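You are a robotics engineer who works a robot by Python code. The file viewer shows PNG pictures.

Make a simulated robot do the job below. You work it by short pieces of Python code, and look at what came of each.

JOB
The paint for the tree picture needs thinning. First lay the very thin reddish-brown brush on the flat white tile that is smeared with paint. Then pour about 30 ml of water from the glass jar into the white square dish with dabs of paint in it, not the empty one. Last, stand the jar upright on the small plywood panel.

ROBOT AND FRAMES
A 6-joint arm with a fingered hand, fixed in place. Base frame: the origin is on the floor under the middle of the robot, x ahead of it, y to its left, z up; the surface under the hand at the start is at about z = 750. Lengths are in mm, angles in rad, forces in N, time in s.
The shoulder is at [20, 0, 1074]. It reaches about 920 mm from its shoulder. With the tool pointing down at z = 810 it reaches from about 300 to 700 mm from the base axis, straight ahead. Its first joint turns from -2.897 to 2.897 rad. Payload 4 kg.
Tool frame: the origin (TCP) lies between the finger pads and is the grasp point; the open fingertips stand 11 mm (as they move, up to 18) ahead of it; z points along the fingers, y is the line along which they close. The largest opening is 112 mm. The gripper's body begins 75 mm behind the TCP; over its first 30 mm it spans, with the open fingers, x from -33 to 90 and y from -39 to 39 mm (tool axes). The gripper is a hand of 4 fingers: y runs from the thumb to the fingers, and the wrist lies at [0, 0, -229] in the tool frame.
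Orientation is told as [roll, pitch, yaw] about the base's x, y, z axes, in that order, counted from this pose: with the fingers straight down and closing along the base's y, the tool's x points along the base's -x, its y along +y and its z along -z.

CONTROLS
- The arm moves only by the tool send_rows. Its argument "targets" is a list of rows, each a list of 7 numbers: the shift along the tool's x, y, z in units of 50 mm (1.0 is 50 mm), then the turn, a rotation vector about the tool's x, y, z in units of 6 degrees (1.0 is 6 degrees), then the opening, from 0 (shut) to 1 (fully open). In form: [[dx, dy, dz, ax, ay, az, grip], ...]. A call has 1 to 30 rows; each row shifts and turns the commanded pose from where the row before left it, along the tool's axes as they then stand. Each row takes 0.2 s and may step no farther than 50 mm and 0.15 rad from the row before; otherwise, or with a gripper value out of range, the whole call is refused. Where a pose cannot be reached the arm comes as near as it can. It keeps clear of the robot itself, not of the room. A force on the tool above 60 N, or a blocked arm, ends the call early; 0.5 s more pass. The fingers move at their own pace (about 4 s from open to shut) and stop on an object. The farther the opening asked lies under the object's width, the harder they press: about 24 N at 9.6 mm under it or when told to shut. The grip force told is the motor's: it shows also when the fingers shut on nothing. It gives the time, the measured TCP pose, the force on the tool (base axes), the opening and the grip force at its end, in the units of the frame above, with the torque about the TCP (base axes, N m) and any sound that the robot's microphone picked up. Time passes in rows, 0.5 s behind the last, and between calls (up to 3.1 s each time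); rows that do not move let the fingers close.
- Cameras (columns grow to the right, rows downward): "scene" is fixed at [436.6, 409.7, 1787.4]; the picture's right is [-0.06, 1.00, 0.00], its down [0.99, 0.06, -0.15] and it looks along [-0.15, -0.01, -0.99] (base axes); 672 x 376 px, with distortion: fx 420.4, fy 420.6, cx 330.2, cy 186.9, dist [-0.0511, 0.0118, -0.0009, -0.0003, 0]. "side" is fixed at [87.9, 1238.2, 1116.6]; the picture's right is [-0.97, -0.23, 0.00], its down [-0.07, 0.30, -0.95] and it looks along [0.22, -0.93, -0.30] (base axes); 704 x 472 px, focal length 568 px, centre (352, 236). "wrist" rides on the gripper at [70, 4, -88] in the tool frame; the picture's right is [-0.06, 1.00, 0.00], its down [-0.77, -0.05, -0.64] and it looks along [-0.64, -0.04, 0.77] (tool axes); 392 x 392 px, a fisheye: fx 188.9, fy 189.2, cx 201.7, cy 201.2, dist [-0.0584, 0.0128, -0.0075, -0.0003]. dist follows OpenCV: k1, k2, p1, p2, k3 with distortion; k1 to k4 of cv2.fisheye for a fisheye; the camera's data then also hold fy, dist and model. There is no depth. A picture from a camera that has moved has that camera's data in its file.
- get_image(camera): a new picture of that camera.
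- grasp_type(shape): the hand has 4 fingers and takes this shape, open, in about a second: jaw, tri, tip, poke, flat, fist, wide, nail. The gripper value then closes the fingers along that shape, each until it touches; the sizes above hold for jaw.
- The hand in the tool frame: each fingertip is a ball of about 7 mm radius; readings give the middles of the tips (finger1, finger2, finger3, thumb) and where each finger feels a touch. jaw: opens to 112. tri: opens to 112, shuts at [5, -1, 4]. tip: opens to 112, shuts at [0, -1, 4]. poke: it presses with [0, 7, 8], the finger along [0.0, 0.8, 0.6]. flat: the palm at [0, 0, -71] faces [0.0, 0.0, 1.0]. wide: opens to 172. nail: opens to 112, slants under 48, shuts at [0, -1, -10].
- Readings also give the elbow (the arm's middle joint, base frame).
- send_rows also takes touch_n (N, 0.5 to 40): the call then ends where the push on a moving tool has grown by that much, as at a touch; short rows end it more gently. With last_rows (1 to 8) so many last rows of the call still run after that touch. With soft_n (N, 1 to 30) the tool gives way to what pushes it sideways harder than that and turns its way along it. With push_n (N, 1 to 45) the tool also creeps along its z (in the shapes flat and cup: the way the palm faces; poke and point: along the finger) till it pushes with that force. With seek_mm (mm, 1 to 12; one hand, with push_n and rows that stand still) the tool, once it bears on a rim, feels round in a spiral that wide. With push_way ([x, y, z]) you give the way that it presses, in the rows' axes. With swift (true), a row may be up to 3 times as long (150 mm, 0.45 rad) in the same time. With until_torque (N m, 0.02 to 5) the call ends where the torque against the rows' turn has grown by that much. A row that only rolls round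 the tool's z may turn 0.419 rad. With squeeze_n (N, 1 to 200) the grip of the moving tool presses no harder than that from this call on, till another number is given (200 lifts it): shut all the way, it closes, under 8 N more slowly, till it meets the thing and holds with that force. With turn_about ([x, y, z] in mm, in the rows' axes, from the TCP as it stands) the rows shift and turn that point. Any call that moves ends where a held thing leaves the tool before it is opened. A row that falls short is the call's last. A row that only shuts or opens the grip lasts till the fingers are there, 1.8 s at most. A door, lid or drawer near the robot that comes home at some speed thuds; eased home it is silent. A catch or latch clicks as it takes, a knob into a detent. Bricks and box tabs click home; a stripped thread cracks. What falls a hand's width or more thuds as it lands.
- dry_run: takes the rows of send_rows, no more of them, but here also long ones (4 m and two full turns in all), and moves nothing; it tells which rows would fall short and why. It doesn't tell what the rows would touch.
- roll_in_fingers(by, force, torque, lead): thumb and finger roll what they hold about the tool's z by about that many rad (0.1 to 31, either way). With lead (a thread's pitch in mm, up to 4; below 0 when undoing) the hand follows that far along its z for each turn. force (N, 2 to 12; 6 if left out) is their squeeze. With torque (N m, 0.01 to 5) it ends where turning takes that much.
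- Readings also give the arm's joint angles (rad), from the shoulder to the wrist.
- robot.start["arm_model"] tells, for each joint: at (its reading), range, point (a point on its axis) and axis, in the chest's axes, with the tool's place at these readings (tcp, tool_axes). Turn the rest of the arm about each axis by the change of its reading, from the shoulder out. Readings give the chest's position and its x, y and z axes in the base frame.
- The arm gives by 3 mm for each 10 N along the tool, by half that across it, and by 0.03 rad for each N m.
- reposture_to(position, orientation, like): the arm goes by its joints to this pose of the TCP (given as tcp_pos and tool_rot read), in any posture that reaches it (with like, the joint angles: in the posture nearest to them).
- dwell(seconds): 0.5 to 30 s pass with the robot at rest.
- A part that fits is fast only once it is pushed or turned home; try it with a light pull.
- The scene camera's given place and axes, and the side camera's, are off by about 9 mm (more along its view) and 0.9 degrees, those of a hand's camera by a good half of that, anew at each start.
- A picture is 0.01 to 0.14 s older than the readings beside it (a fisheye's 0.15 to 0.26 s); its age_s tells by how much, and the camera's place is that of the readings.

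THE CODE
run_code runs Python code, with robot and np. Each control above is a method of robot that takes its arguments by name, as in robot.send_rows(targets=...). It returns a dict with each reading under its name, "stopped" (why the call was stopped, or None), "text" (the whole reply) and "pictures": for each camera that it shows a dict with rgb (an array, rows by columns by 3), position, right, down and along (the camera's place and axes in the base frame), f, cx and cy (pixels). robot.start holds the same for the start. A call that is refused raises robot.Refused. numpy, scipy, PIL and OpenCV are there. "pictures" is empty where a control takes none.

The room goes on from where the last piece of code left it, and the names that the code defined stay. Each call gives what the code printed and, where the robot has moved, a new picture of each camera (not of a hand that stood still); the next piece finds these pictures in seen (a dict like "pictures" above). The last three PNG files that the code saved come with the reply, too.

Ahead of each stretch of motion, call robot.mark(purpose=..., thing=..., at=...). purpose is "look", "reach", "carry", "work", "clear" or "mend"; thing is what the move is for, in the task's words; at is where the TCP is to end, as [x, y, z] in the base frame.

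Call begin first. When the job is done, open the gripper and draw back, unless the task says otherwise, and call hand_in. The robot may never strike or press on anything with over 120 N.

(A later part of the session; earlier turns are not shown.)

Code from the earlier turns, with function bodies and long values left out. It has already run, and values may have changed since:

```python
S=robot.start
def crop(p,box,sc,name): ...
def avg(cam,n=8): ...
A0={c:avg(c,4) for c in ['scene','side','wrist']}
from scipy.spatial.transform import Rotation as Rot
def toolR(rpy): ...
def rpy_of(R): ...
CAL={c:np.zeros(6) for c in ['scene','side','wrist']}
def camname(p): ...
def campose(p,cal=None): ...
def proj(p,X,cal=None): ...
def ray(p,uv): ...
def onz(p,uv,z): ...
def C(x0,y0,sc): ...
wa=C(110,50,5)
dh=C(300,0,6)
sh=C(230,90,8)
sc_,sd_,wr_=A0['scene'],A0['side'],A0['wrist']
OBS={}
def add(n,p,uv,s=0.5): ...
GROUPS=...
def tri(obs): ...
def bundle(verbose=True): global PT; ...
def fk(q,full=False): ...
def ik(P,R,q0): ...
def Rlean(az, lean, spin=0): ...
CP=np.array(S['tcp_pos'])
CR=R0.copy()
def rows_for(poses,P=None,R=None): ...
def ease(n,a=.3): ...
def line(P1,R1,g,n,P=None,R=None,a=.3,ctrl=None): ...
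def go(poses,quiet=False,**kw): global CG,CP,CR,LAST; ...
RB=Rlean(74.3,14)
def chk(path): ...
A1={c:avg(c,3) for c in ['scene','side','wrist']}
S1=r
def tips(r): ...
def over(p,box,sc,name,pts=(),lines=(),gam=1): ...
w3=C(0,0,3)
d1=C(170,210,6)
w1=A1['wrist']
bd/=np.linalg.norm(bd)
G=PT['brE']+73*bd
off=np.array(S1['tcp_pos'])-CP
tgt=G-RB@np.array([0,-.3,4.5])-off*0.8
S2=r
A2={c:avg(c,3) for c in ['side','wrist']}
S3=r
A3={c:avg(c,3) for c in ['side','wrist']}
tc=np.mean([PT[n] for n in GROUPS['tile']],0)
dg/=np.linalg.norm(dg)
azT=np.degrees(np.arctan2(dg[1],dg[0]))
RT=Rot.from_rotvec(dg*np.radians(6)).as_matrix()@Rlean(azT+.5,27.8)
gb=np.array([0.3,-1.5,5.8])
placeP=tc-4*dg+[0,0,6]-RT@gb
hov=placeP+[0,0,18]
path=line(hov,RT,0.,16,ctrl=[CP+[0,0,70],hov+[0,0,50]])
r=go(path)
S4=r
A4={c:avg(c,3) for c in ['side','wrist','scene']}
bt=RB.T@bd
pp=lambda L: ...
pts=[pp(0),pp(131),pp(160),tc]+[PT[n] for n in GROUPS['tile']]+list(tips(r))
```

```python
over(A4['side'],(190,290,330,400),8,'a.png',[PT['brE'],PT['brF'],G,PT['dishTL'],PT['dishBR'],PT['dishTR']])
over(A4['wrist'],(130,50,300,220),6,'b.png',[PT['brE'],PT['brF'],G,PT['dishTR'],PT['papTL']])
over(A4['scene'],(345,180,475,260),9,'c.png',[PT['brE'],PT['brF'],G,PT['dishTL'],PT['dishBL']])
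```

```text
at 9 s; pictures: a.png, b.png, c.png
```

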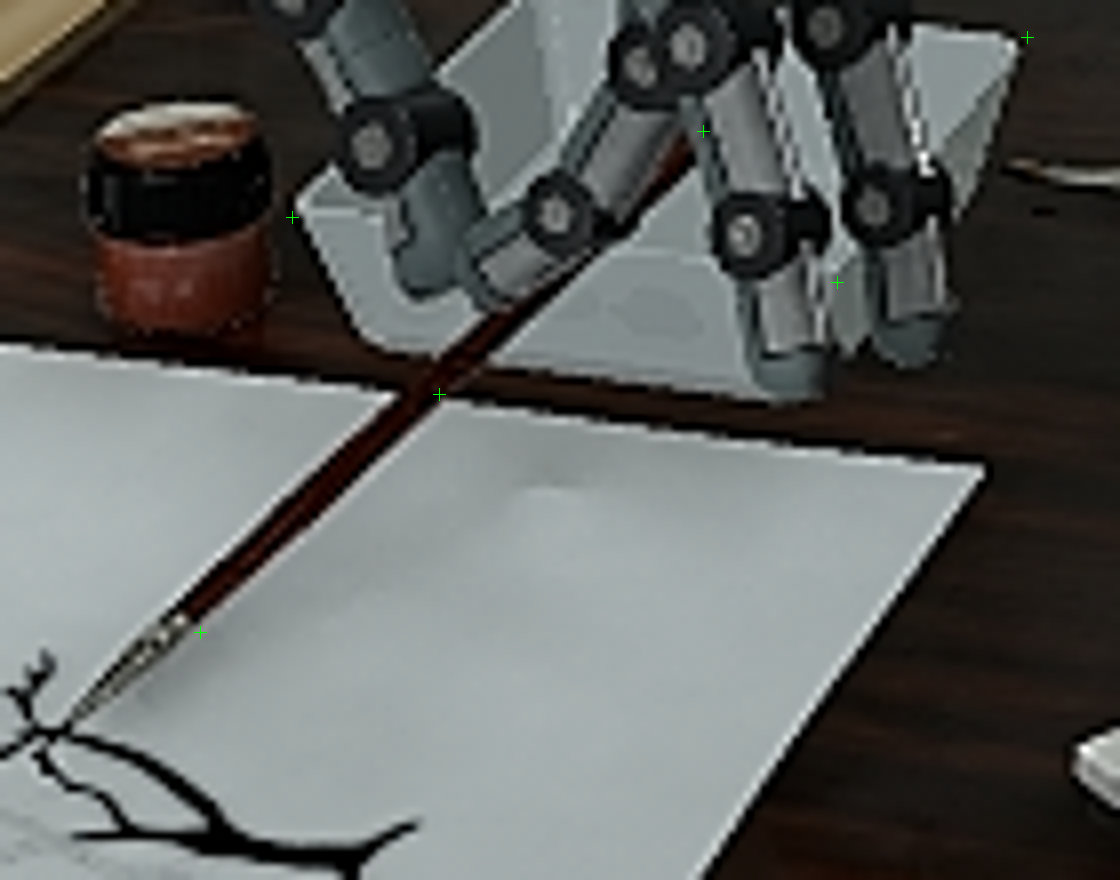

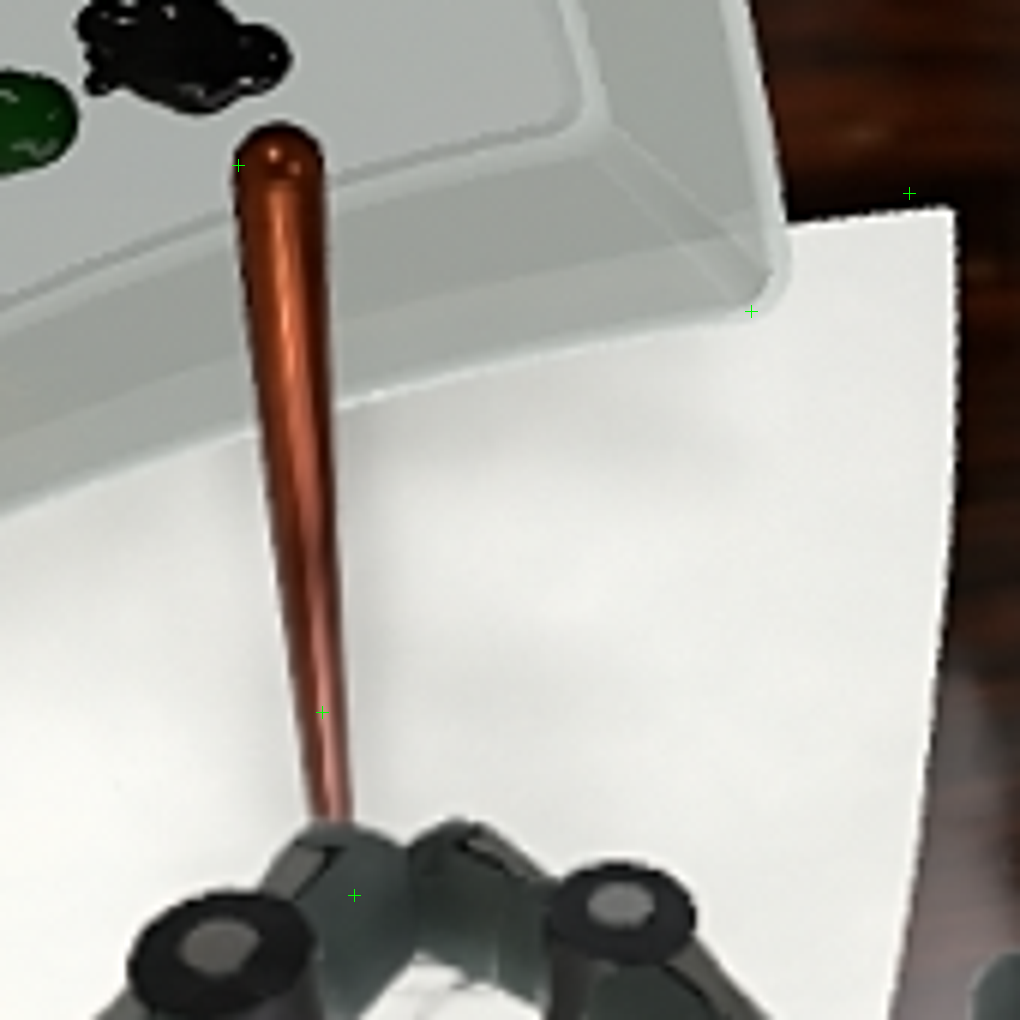

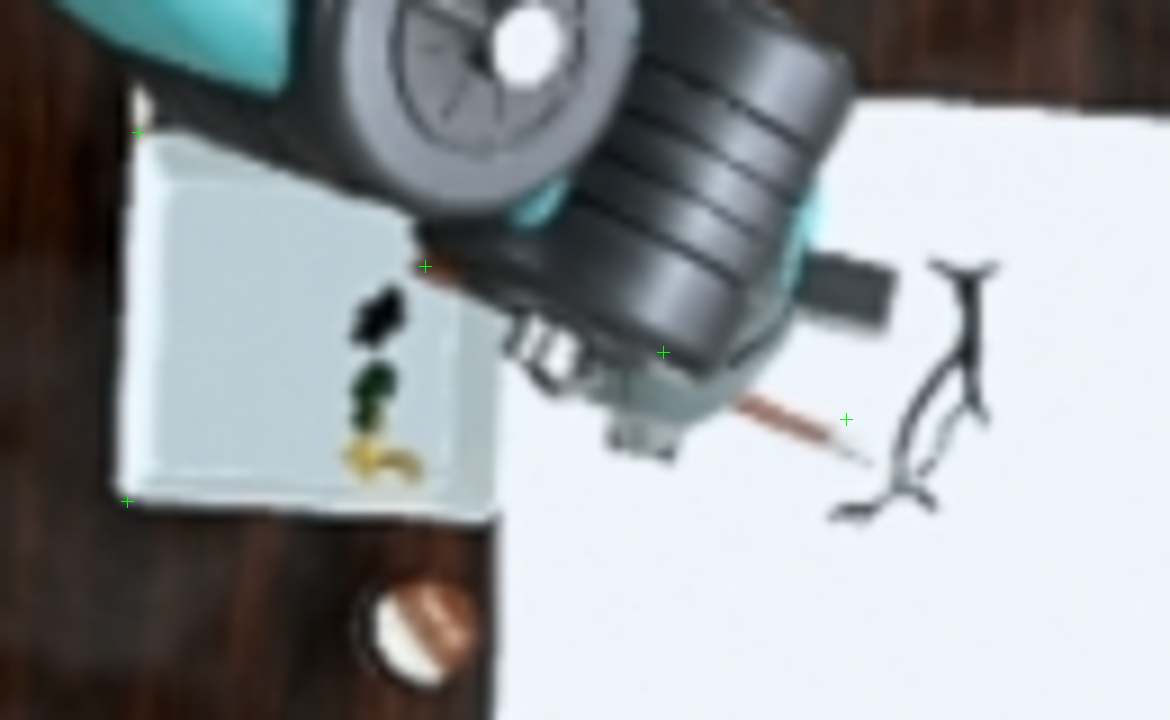

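```python
over(A2['wrist'],(0,0,392,392),3,'a.png')
over(A4['wrist'],(0,0,392,392),3,'b.png')
for s in [S,S1,S2,S3,S4]:
    p,R=fk(s['joint angles']); print(s['tcp_pos'],p,s['tool_rot'],np.round(rpy_of(R),3).tolist())
for s,a in [(S,A0),(S1,A1),(S2,A2),(S3,A3),(S4,A4)]:
    R=toolR(s['tool_rot']); print(R.T@(a['wrist']['position']-np.array(s['tcp_pos'])),np.round(R.T@a['wrist']['along'],4).tolist())
```

```text
[269.2, 333.6, 1045.5] [ 268.93  333.81 1045.47] [0.001, 0.001, -0.001] [-0.0, 0.0, 0.0]
[368.9, 624.9, 819.4] [366.66 623.5  818.95] [-0.003, -0.239, 1.296] [-0.003, -0.241, 1.297]
[366.5, 629.7, 777.9] [365.5  629.86 778.67] [-0.003, -0.239, 1.294] [-0.003, -0.241, 1.296]
[366.6, 629.7, 778.4] [365.65 630.18 779.55] [-0.003, -0.241, 1.294] [-0.003, -0.243, 1.296]
[356.6, 632.7, 803.4] [356.75 632.54 802.48] [0.015, -0.273, 1.344] [0.015, -0.273, 1.343]
[ 69.49   4.02 -88.23] [-0.6411, -0.0403, 0.7664]
[ 71.37   5.52 -87.5 ] [-0.6424, -0.0404, 0.7653]
[ 70.08   5.23 -88.32] [-0.642, -0.0412, 0.7656]
[ 69.99   5.2  -88.48] [-0.6409, -0.0413, 0.7664]
[ 70.59   5.03 -87.1 ] [-0.6402, -0.042, 0.7672]
at 9 s; pictures: a.png, b.png
```

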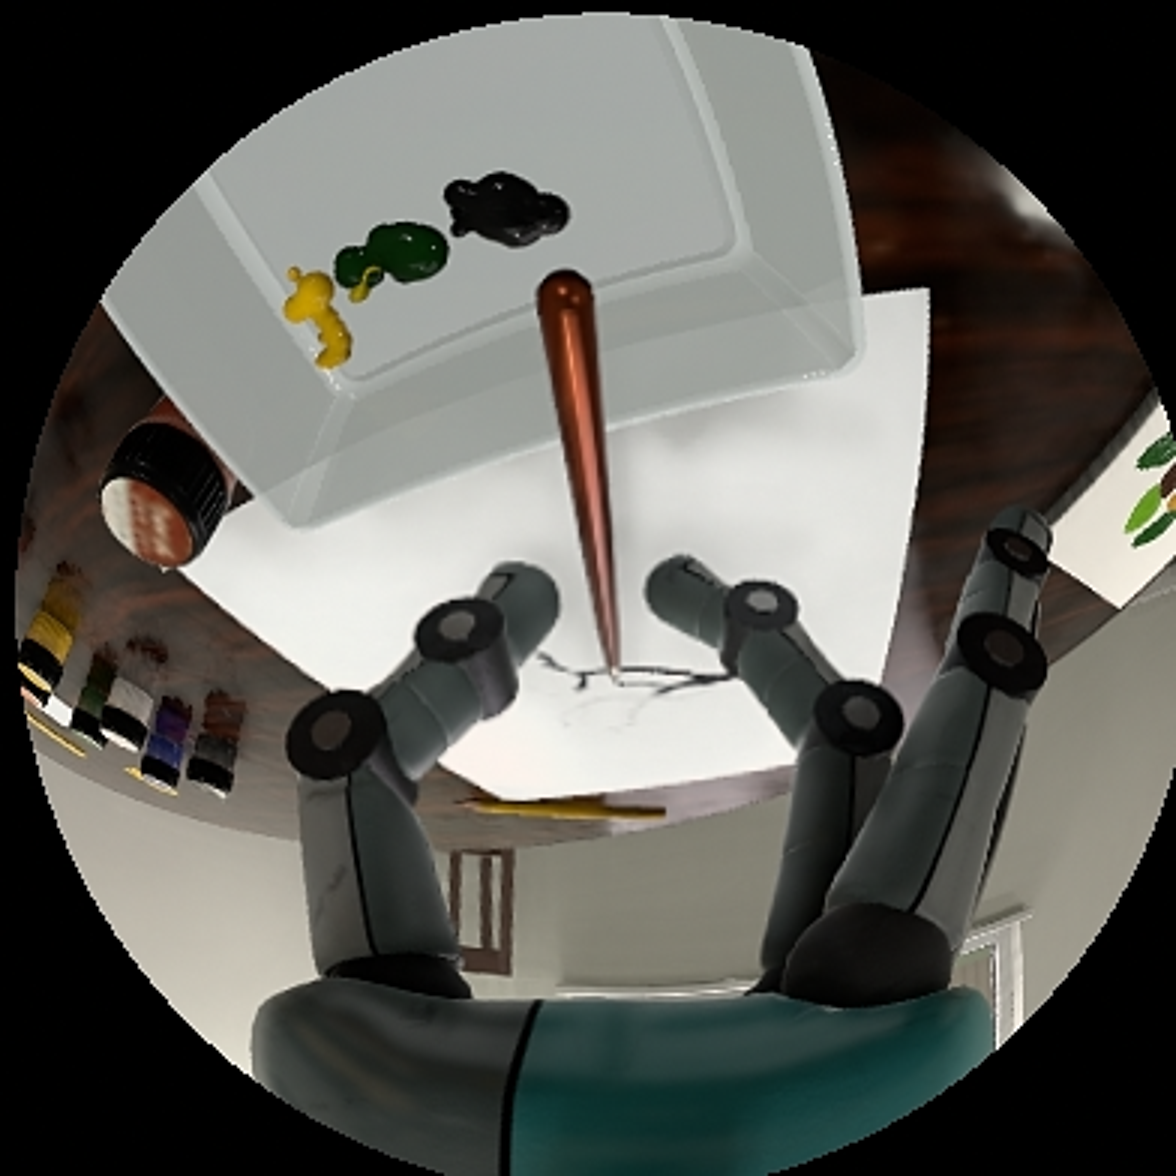

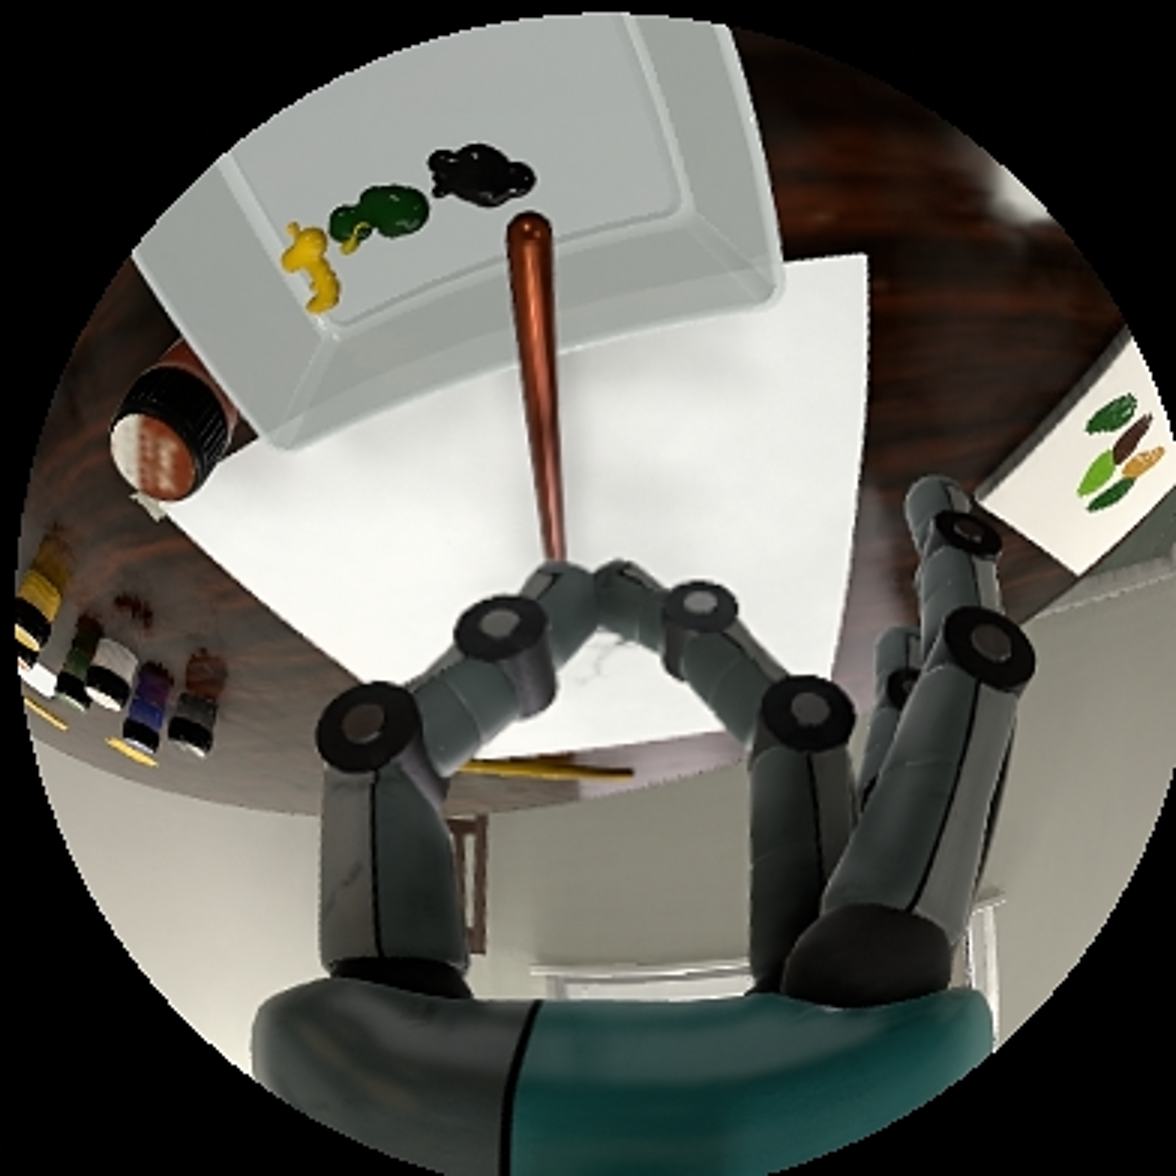

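```python
SA=[(S,A0),(S1,A1),(S2,A2),(S3,A3),(S4,A4)]
def camR(p):
    u,s,vt=np.linalg.svd(np.array([p['right'],p['down'],p['along']]).T); return u@vt
MR=Rot.from_matrix([toolR(s['tool_rot']).T@camR(a['wrist']) for s,a in SA]).mean().as_matrix(); MT=np.array([70,4.2,-88])
def best(s,w=None,cmd=None):
    p,R=fk(s['joint angles']); Rs=[R,toolR(s['tool_rot'])]; Ps=[p,np.array(s['tcp_pos'])]
    if w is not None: Rs.append(camR(w)@MR.T)
    R=Rot.from_matrix(Rs).mean().as_matrix()
    if w is not None: Ps.append(w['position']-R@MT)
    if cmd is not None: Ps.append(np.array(cmd))
    P=np.mean(Ps,0); s['P']=P; s['R']=R
    if w is not None:
        M=R@MR; w.update(position=P+R@MT,right=M[:,0],down=M[:,1],along=M[:,2])
    return P,R
for (s,a),c in zip(SA,[None,[366.69,624.28,819.25],[366.12,630.14,777.78],[366.12,630.14,777.78],None]): print(best(s,a['wrist'],c)[0])
def tips(s): return s['P']+np.array(s['fingertips'])@s['R'].T
w2,w4=A2['wrist'],A4['wrist']; d2=C(190,290,8); w26=C(130,90,6); w18=C(150,60,8)
t0,t1,t2,t4=tips(S),tips(S1),tips(S2),tips(S4)
KN=[(sd_,dh(457,667),t0[0],.5),(sd_,dh(380,665),t0[1],.5),(sd_,dh(302,664),t0[2],.5),
    (sc_,sh(752,412),t0[0],1.),(sc_,sh(748,494),t0[1],1.),(sc_,sh(744,578),t0[2],1.),(wr_,wa(972,584),t0[0],2.),
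    (A1['side'],d1(364,556),t1[3],.8),(A1['side'],d1(534,607),t1[1],.7),(A1['side'],d1(735,622),t1[2],.7),(A1['side'],d1(841,598),t1[0],.7),
    (w1,w18(88,1130),t1[3],1),(w1,w18(715,1090),t1[1],1),
    (A2['side'],d2(362,352),t2[3],.7),(A2['side'],d2(520,408),t2[1],.7),(A2['side'],d2(830,455),t2[2],.6),(A2['side'],d2(958,418),t2[0],.6),
    (w2,w26(258,663),t2[3],1),(w2,w26(580,638),t2[1],1),
    (A4['side'],d2(787,362),t4[2],.6),(A4['side'],d2(908,328),t4[0],.6)]
add('brE',w2,w3(565,285),2); add('brF',w2,w3(615,669),1); add('papTL',w2,w3(930,288),.8); add('tileR',w2,w3(1121,609),1); add('dishTR',w2,w3(866,366),2); add('dishBR',w2,w3(294,533),2)
add('papTL',w4,w3(867,254),.8); add('papBL',w4,w3(164,506),1); add('tileB',w4,w3(976,499),.8); add('tileR',w4,w3(1078,576),.8)
s4=C(345,180,9)
add('brE2',w4,w3(529,222),2); add('brE2',A4['scene'],s4(415,262),1); add('brF2',A4['scene'],s4(828,438),.5); add('brF2',A4['side'],d2(187,617),.5)
bundle()
```

```text
[ 269.28  333.62 1045.57]
[367.38 624.22 819.07]
[365.89 629.9  778.15]
[365.99 629.98 778.66]
[356.37 632.58 802.74]
scene [ -0.28   0.78 -12.94] [-0.52  0.56  0.56]
side [ 7.21 -1.79  6.41] [ 0.18 -0.16 -0.46]
wrist [ 0.35 -3.89  3.25] [-0.19  0.06 -0.1 ]
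tileT [107.7  662.89 755.51] [0.6, 0.2]
tileR [170.54 740.09 755.65] [0.3, 0.1, 0.4, 0.4, 1.1, 3.9]
tileB [248.09 677.66 755.44] [0.5, 0.5, 0.4, 2.8, 3.9]
tileL [185.52 599.1  755.51] [0.2, 0.1, 0.4]
papTL [288.17 592.52 750.52] [0.7, 0.1, 0.2, 0.9, 0.7, 6.1]
papTR [294.96 838.71 750.56] [0.4, 0.6]
papBR [500.9  837.4  750.53] [0.4, 0.0, 0.6]
papBL [502.19 595.24 750.58] [1.0, 0.3, 0.3, 3.0]
panTL [514.63 364.74 755.27] [0.5, 0.7, 0.4]
panTR [514.64 516.58 755.22] [0.1, 0.2, 0.2]
panBR [625.28 516.43 755.23] [0.5, 0.4, 0.4]
panBL [625.69 365.48 755.3 ] [0.2, 0.1, 0.5]
dishTL [313.57 485.8  779.04] [1.1, 0.9, 1.3]
dishBL [413.28 486.88 779.02] [0.3, 0.1, 0.2]
dishTR [314.5  589.59 779.04] [0.2, 0.5, 1.3, 1.5]
edBL [531.3  163.76 779.  ] [0.7, 0.5, 0.2]
edTL [433.24 150.69 779.06] [0.7, 0.1, 0.6]
edTR [417.23 252.71 778.97] [0.3, 0.7, 2.4]
edBR [516.8  266.1  779.01] [0.9, 0.3, 0.6]
p2TL [722.93 162.47 750.42] [0.3, 1.1, 0.5]
blueE [204.92 336.51 753.75] [0.3, 0.3]
yelE [220.21 255.33 754.63] [0.2, 0.2, 0.4]
brE [347.47 563.44 790.68] [0.4, 0.2, 0.5, 1.7, 3.2]
brF [381.98 685.78 759.21] [0.5, 0.5, 0.3, 0.9, 0.2]
pencil [527.23 824.35 755.73] [0.2, 0.1, 0.4, 0.7]
dishBR [411.93 589.   779.05] [0.5, 0.7, 2.2]
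brE2 [345.69 562.76 790.27] [0.5, 0.8]
brF2 [386.57 681.09 758.53] [0.1, 0.1]
[array([-0. ,  0.6]), array([-0.3,  0.1]), array([-0.2,  0.1]), array([-0.5,  0.2]), array([-0. ,  0.1]), array([0. , 0.1]), array([-2.9, -0.4]), array([-0.5, -0.4]), array([-0.2, -0.5]), array([-0.5, -0.2]), array([-0.3, -0.1]), array([ 0.7, -0.9]), array([-0.8, -0.1]), array([0.1, 0.4]), array([0. , 0.2]), array([0.1, 1. ]), array([-0.8, -0. ]), array([0.6, 0.5]), array([0. , 0.3]), array([ 0.3, -1.3]), array([ 0.5, -0.5])]
at 9 s; pictures: none, as the robot has not moved
```

```python
for n in OBS: OBS[n]=[o for o in OBS[n] if o[0] is not w4]
robot.mark(purpose='mend',thing='very thin reddish-brown brush',at=[370,631,766])
r=robot.grasp_type(shape='nail'); print(r['text']); S5=r
A5={c:avg(c,3) for c in ['side','wrist','scene']}; print(best(S5,A5['wrist']))
bundle(False)
over(A5['wrist'],(0,0,392,392),3,'a.png',[PT[n] for n in ['brF2','papTL','papBL','tileB','tileR','pencil']])
over(A5['side'],(190,290,330,400),8,'b.png',[PT['brF2']]+list(tips(S5)))
```

```text
clock: 10.2
tcp_pos: [356.6, 632.7, 803.4]
tool_rot: [0.016, -0.271, 1.344]
contact_force: [-1.1, 0.3, -0.4]
wrist_torque: [-0.01, 0.01, 0.0]
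finger_gap: 112.2
grip_force: 0.0
shape: nail
fingertips: [[19.1, 85.5, -8.4], [0.0, 60.2, 6.7], [-19.6, 80.7, -5.6], [0.1, -61.8, 5.2]]
joint angles: [-1.037, 1.281, 0.0, 0.845, -0.131, 0.756, -1.775]
elbow: [215.5, 330.6, 1148.9]
chest position: [0.4, 0.5, 1075.0]
chest axes: [[1.0, 0.0, 0.0], [0.0, 1.0, 0.0], [0.0, 0.0, 1.0]]
(array([356.33, 632.52, 802.77]), array([[-0.22, -0.97,  0.05],
       [-0.94,  0.22,  0.26],
       [-0.27,  0.02, -0.96]]))
at 10 s; pictures: scene, wrist, side, a.png, b.png
```

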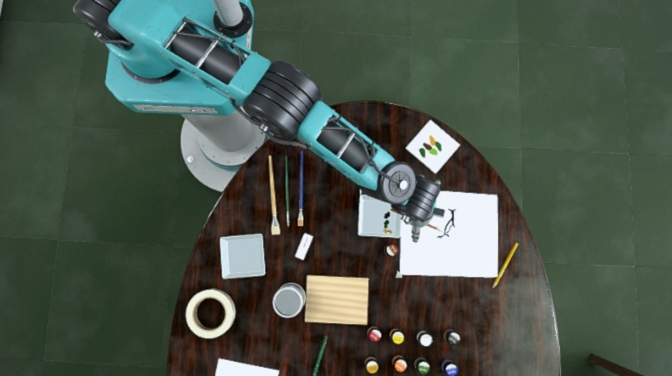

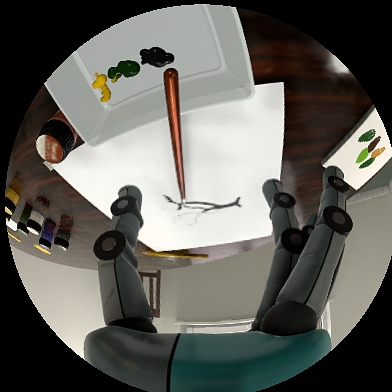

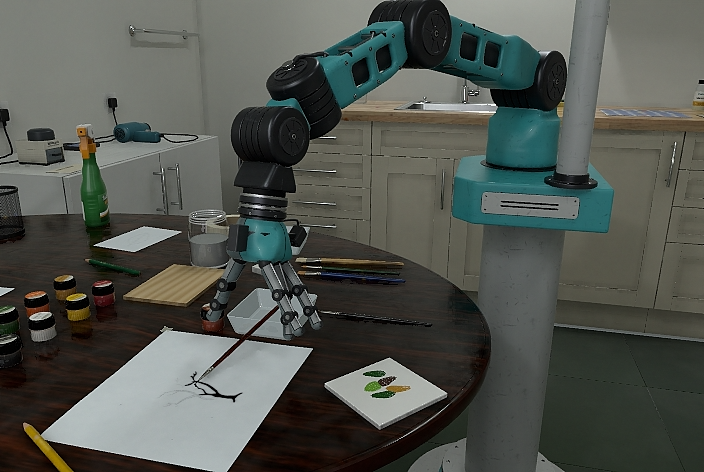

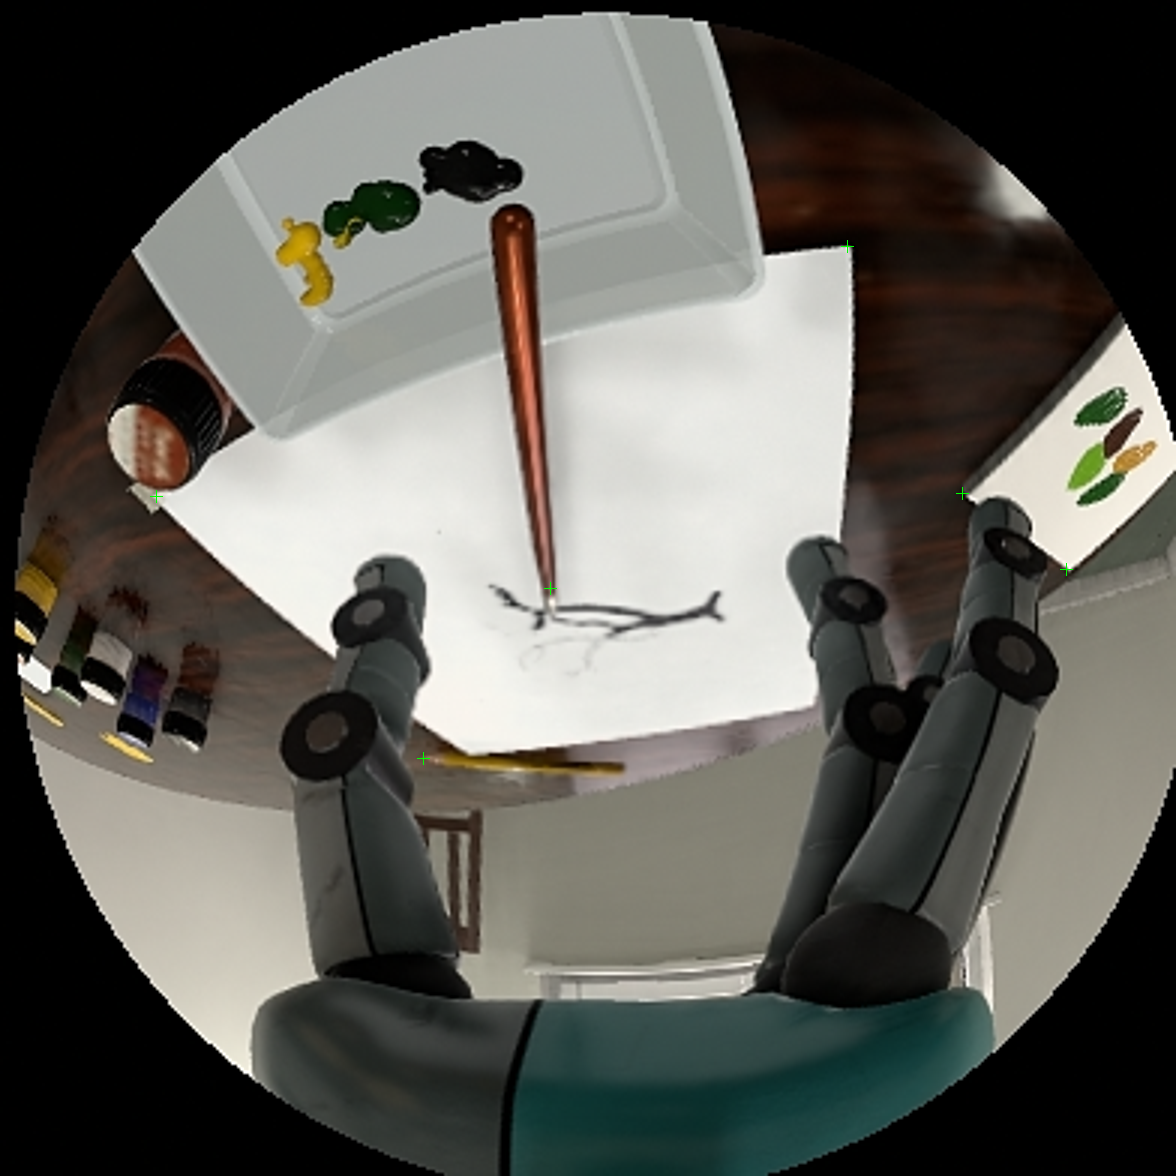

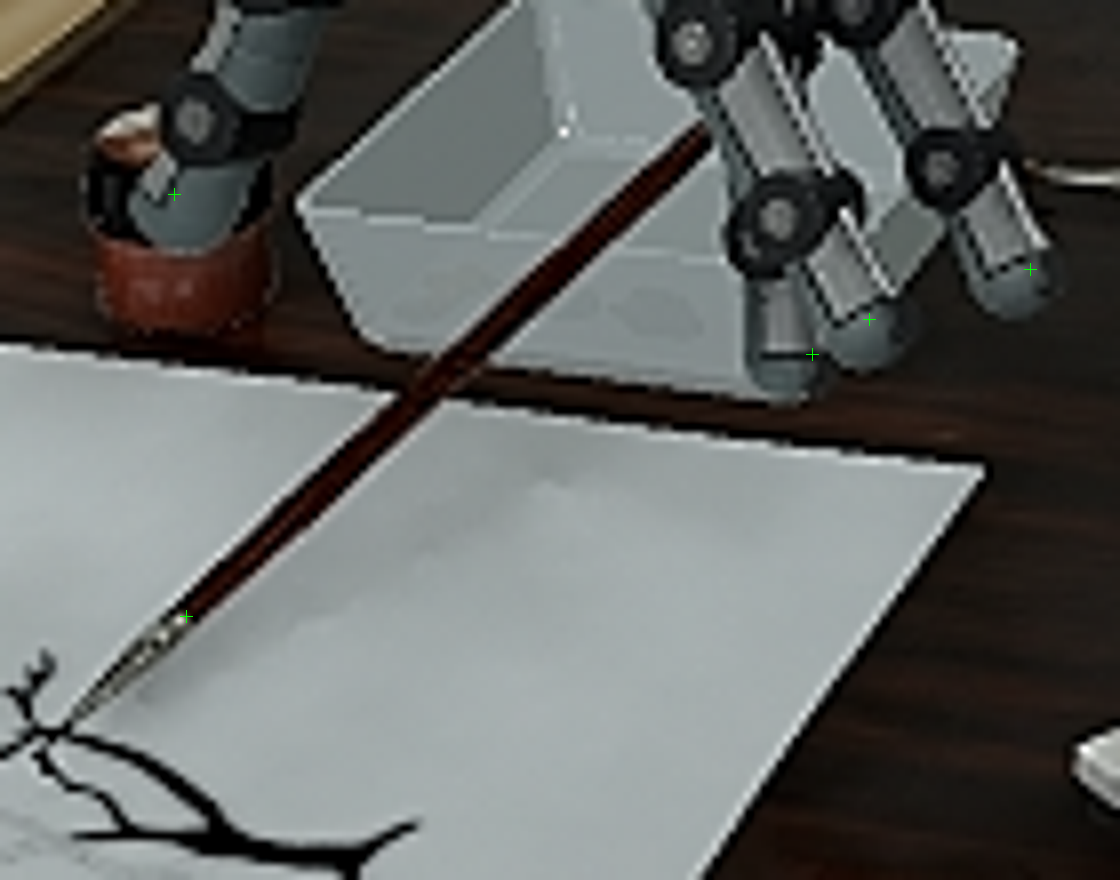

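```python
w5=A5['wrist']
add('brE2',w5,w3(513,216),2); add('brF2',w5,w3(551,594),1); add('brE2',A5['side'],d2(712,126),1.5)
add('papTL',w5,w3(851,245),.8); add('papBL',w5,w3(158,498),1); add('tileB',w5,w3(965,492),.8); add('tileR',w5,w3(1066,570),.8)
bundle(False); print(PT['brE2'],PT['brF2'],CAL)
bd2=PT['brF2']-PT['brE2']; print(np.linalg.norm(bd2)); bd2/=np.linalg.norm(bd2)
az2=np.degrees(np.arctan2(bd2[1],bd2[0])); sl2=np.degrees(np.arcsin(bd2[2])); G2=PT['brE2']+70*bd2; print(az2,sl2,G2)
for lean in [8,9,10,11,12]:
    R=Rlean(az2,lean); print(lean,ik(G2-R@np.array([0,-1,-7]),R,S5['joint angles']))
RB2=Rlean(az2,11)
CP,CR=S5['P'],S5['R']
hov=G2-RB2@np.array([0,-1,12])
path=line(hov,RB2,.17,16); print(robot.dry_run(targets=rows_for(path+line(G2-RB2@np.array([0,-1,-8]),RB2,.17,2,hov,RB2)))['text'])
r=go(path); S6=r
A6={c:avg(c,3) for c in ['side','wrist']}; print(best(S6,A6['wrist'],CP)[0])
pts=[PT['brE2'],PT['brF2'],G2]+list(tips(r))
over(A6['wrist'],(120,70,290,280),6,'a.png',pts,gam=.7)
over(A6['side'],(190,290,330,400),8,'b.png',pts,gam=.7)
```

```text
[346.99 561.16 791.11] [386.65 681.37 759.  ] {'scene': array([  0.28,  -0.21, -12.62,  -0.01,   0.01,   0.01]), 'side': array([ 7.53, -1.32,  6.73,  0.  , -0.  , -0.01]), 'wrist': array([ 0.39, -3.94,  3.38, -0.  ,  0.  , -0.  ])}
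130.5886017130938
71.73923368890105 -14.234851901681152 [368.25 625.6  773.9 ]
8 (array([-1.05,  1.5 ,  0.  ,  0.43, -0.06,  1.08, -1.72]), np.float64(2.4261758675186426e-13))
9 (array([-1.05,  1.47,  0.  ,  0.51, -0.06,  1.01, -1.72]), np.float64(4.2124345725164737e-13))
10 (array([-1.05,  1.44,  0.  ,  0.58, -0.06,  0.95, -1.72]), np.float64(2.383808473423527e-12))
11 (array([-1.05,  1.42,  0.  ,  0.63, -0.06,  0.9 , -1.72]), np.float64(1.9050865055719115e-13))
12 (array([-1.04,  1.4 ,  0.  ,  0.68, -0.07,  0.86, -1.73]), np.float64(1.599656410624056e-11))
every row is in reach
fingertips at the last pose, as now bent (base frame): [[281.0, 635.0, 771.0], [311.0, 648.0, 760.0], [296.0, 670.0, 775.0], [426.0, 609.0, 761.0]]
clock: 13.9
tcp_pos: [367.2, 625.3, 786.2]
tool_rot: [-0.002, -0.192, 1.251]
contact_force: [0.1, 0.4, 0.2]
wrist_torque: [-0.01, 0.01, -0.01]
finger_gap: 19.7
grip_force: 0.1
shape: nail
fingertips: [[19.0, 86.3, -10.6], [0.1, 16.1, -10.1], [-19.6, 80.7, -5.6], [-0.7, -17.6, -10.8]]
joint angles: [-1.045, 1.358, 0.0, 0.703, -0.059, 0.89, -1.726]
elbow: [213.0, 337.1, 1117.8]
joints allow a turn about the tool's z of: [4.712, -1.222]
chest position: [0.4, 0.5, 1075.0]
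chest axes: [[1.0, 0.0, 0.0], [0.0, 1.0, 0.0], [0.0, 0.0, 1.0]]
cmd [366.58 623.74 785.68] [-0.0, -0.192, 1.252]
[367.05 624.39 786.57]
at 14 s; pictures: scene, wrist, side, a.png, b.png
```

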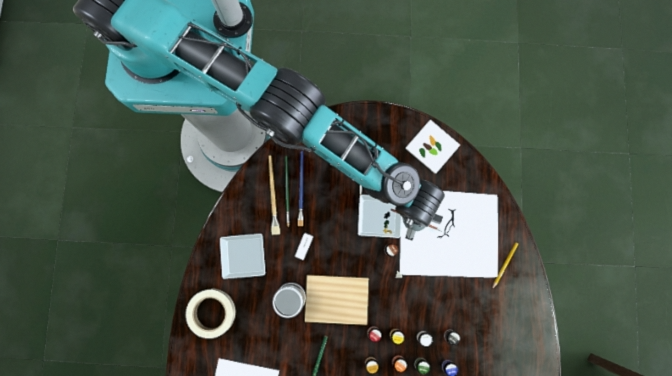

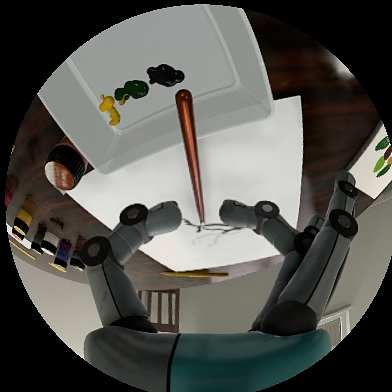

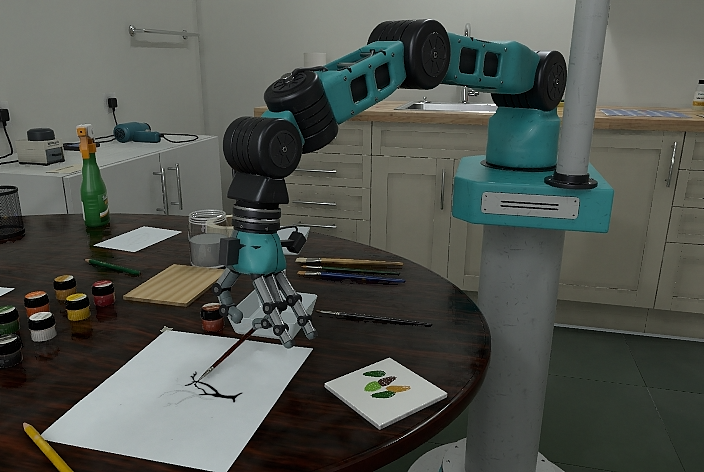

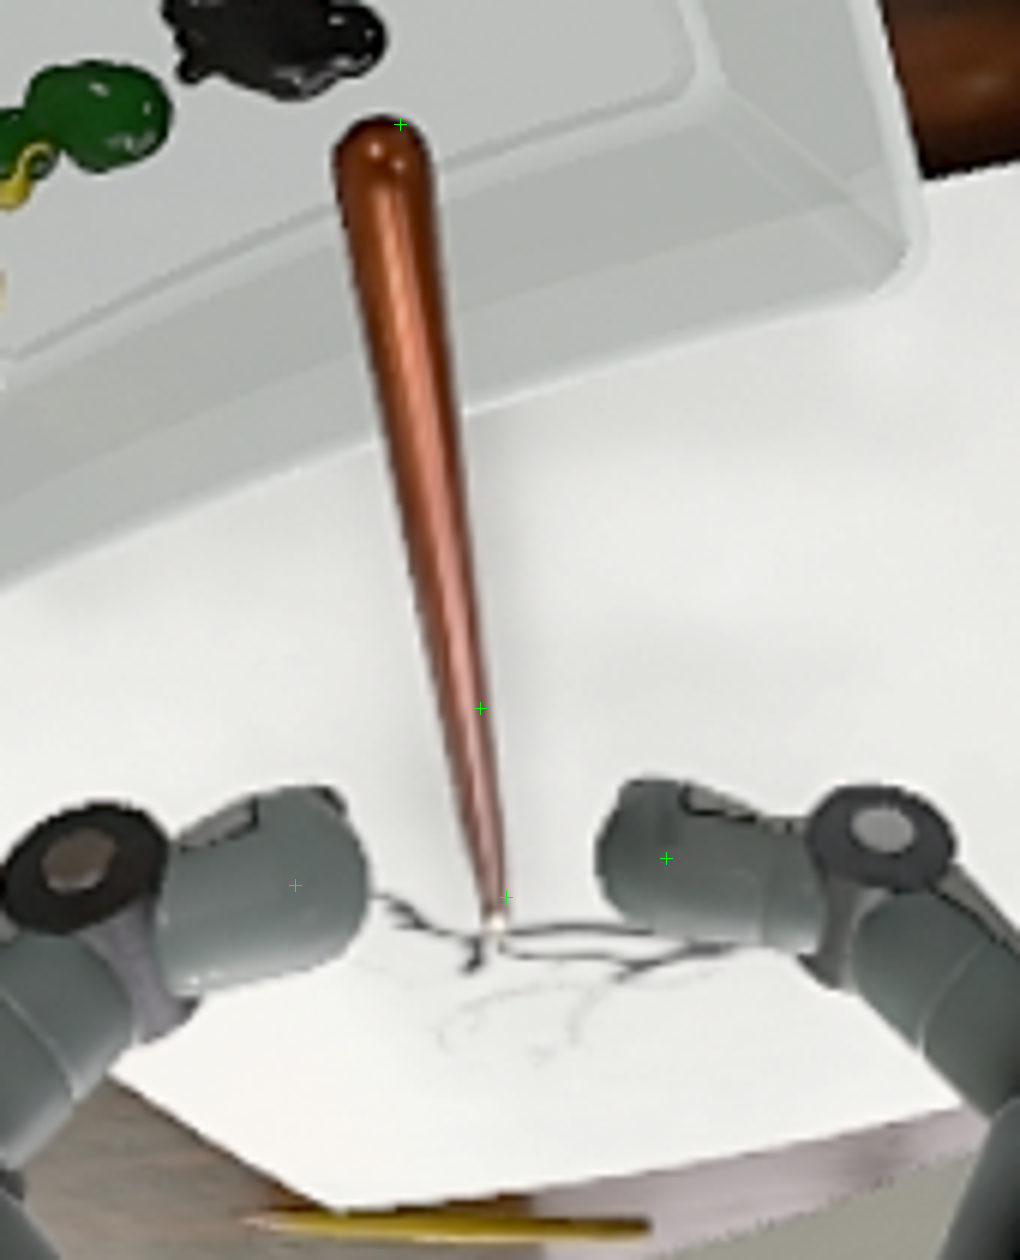

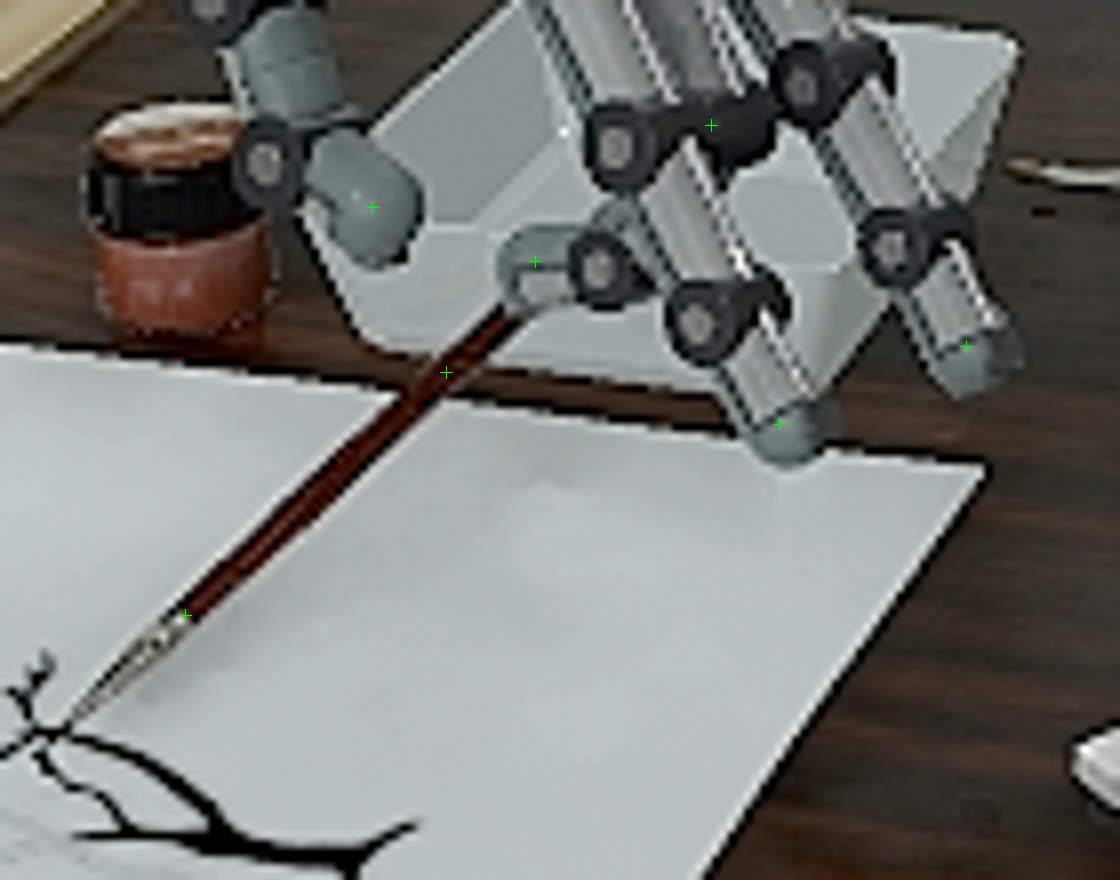

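```python
G2b=G2+RB2@np.array([0,-.7,0])
tgt=G2b-RB2@np.array([0,-.8,-8.3])-(S6['P']-CP)
r=go(line(tgt,RB2,.13,5)); S7=r
A7={c:avg(c,3) for c in ['side','wrist']}; print(best(S7,A7['wrist'])[0], S7['R'].T@(G2b-S7['P']))
pts=[PT['brE2'],PT['brF2'],G2]+list(tips(r))
over(A7['wrist'],(120,70,290,280),6,'a.png',pts,gam=.7)
over(A7['side'],(210,305,290,365),14,'b.png',pts,gam=.7)
```

```text
clock: 15.2
tcp_pos: [366.9, 626.1, 765.7]
tool_rot: [-0.002, -0.192, 1.251]
contact_force: [-0.3, 0.4, 0.3]
wrist_torque: [0.0, 0.02, 0.03]
finger_gap: 14.2
grip_force: 0.1
shape: nail
fingertips: [[19.8, 83.8, -9.0], [-0.2, 13.7, -8.7], [-19.4, 84.1, -8.6], [-0.3, -16.5, -10.7]]
joint angles: [-1.045, 1.407, 0.0, 0.658, -0.058, 0.887, -1.726]
elbow: [215.1, 336.4, 1098.3]
joints allow a turn about the tool's z of: [4.712, -1.222]
chest position: [0.4, 0.5, 1075.0]
chest axes: [[1.0, 0.0, 0.0], [0.0, 1.0, 0.0], [0.0, 0.0, 1.0]]
cmd [368.18 626.48 764.86] [0.0, -0.192, 1.252]
[367.46 625.44 766.14] [-1.87 -1.42 -7.54]
at 15 s; pictures: scene, wrist, side, a.png, b.png
```

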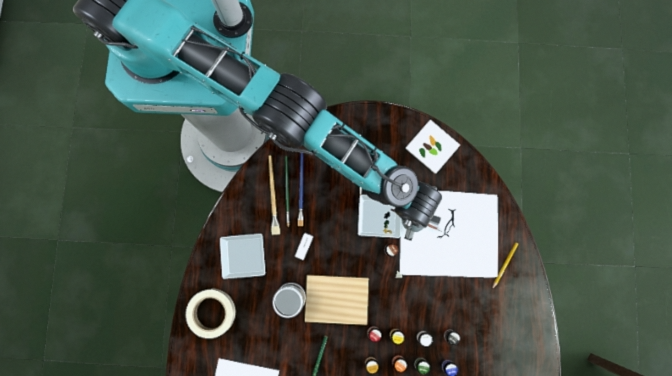

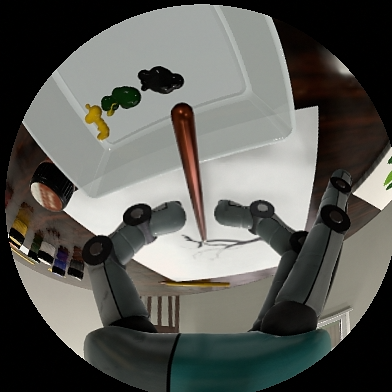

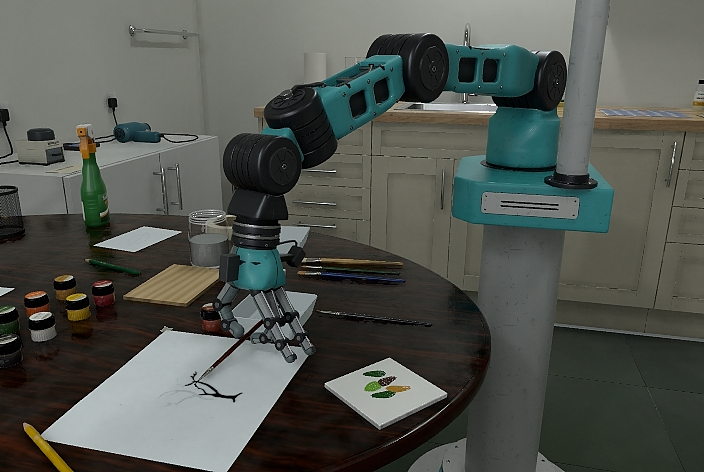

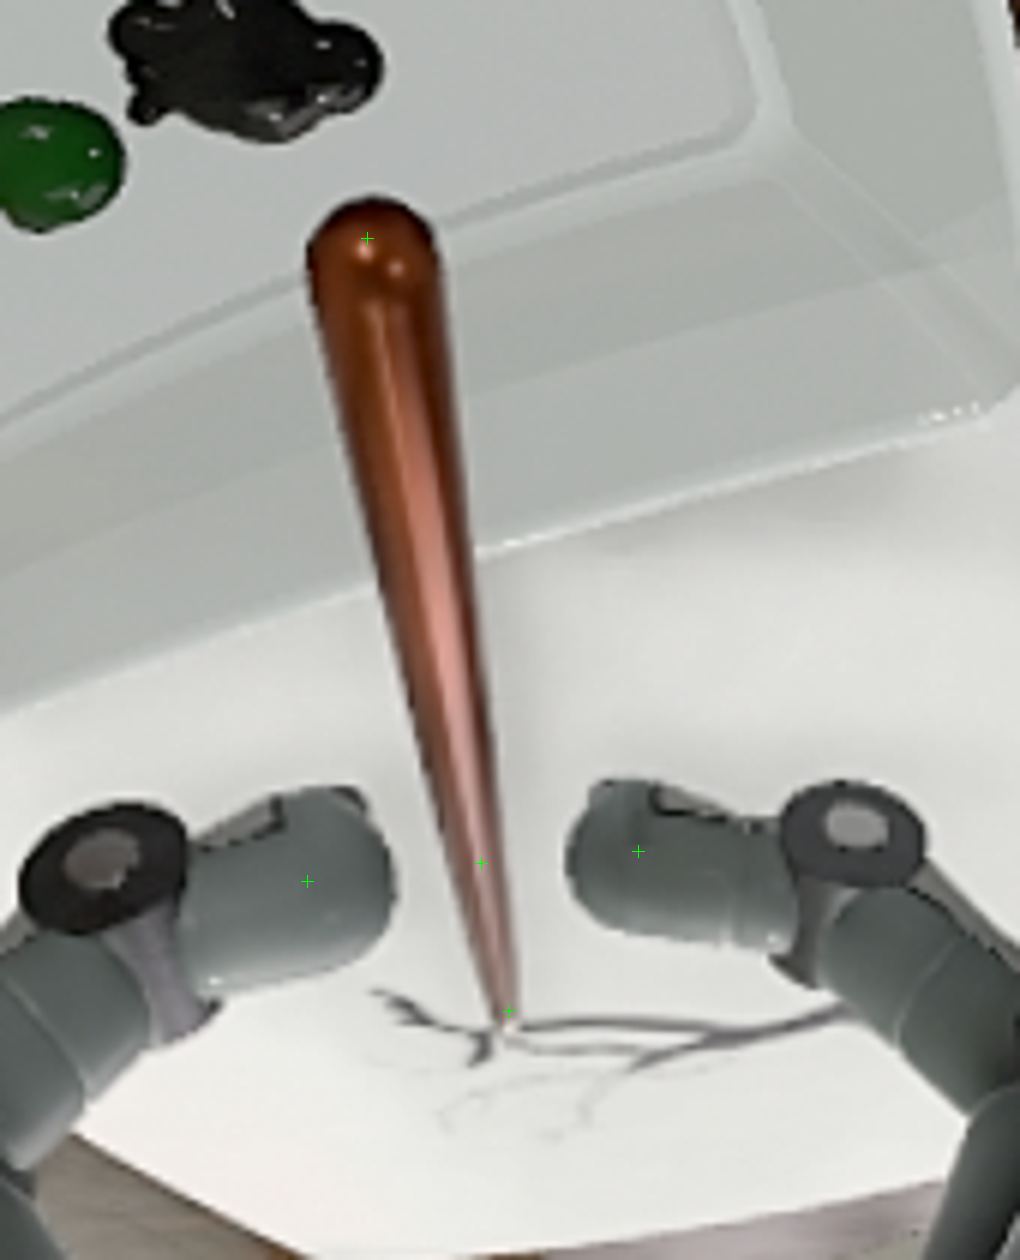

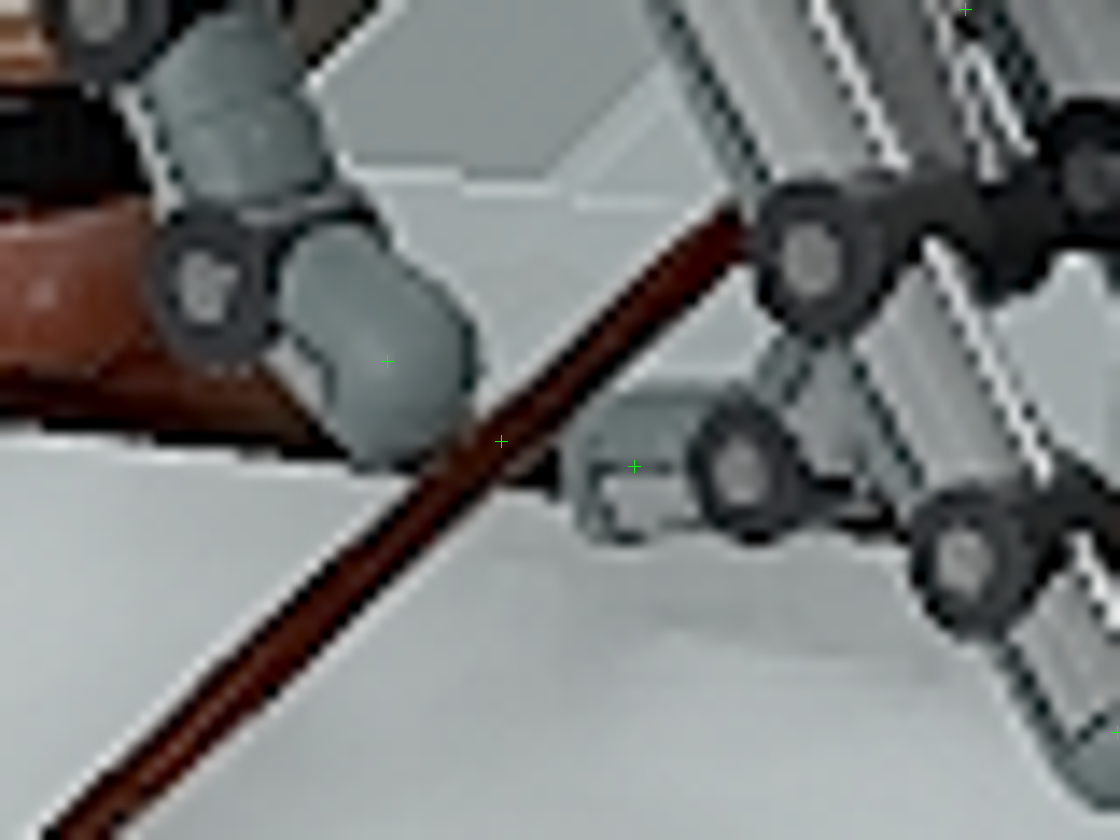

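```python
r=go([(CP,CR,0.)]*3,squeeze_n=5); S8=r
A8={c:avg(c,3) for c in ['side','wrist']}; print(best(S8,A8['wrist'])[0])
pts=[PT['brE2'],PT['brF2'],G2]+list(tips(r))
over(A8['wrist'],(120,70,290,280),6,'a.png',pts,gam=.7)
over(A8['side'],(190,290,330,400),8,'b.png',pts,gam=.7)
```

```text
clock: 16.9
tcp_pos: [366.9, 626.3, 765.6]
tool_rot: [-0.002, -0.192, 1.251]
contact_force: [0.2, 0.6, 0.8]
mean force: [-0.07, -0.23, 0.24]
wrist_torque: [-0.01, 0.03, 0.03]
finger_gap: 1.3
grip_force: 4.9
shape: nail
fingertips: [[19.6, 72.7, 0.1], [0.1, 5.7, -10.3], [-19.7, 73.8, -0.3], [-0.1, -10.1, -10.9]]
touch: [-, [-0.5, 0.8, -8.7], -, [1.3, -4.3, -9.3]]
joint angles: [-1.045, 1.408, 0.0, 0.656, -0.058, 0.887, -1.726]
elbow: [214.6, 335.6, 1100.7]
joints allow a turn about the tool's z of: [4.712, -1.222]
chest position: [0.4, 0.5, 1075.0]
chest axes: [[1.0, 0.0, 0.0], [0.0, 1.0, 0.0], [0.0, 0.0, 1.0]]
cmd [368.18 626.48 764.86] [0.0, -0.192, 1.252]
[367.52 625.65 766.03]
at 17 s; pictures: scene, wrist, side, a.png, b.png
```

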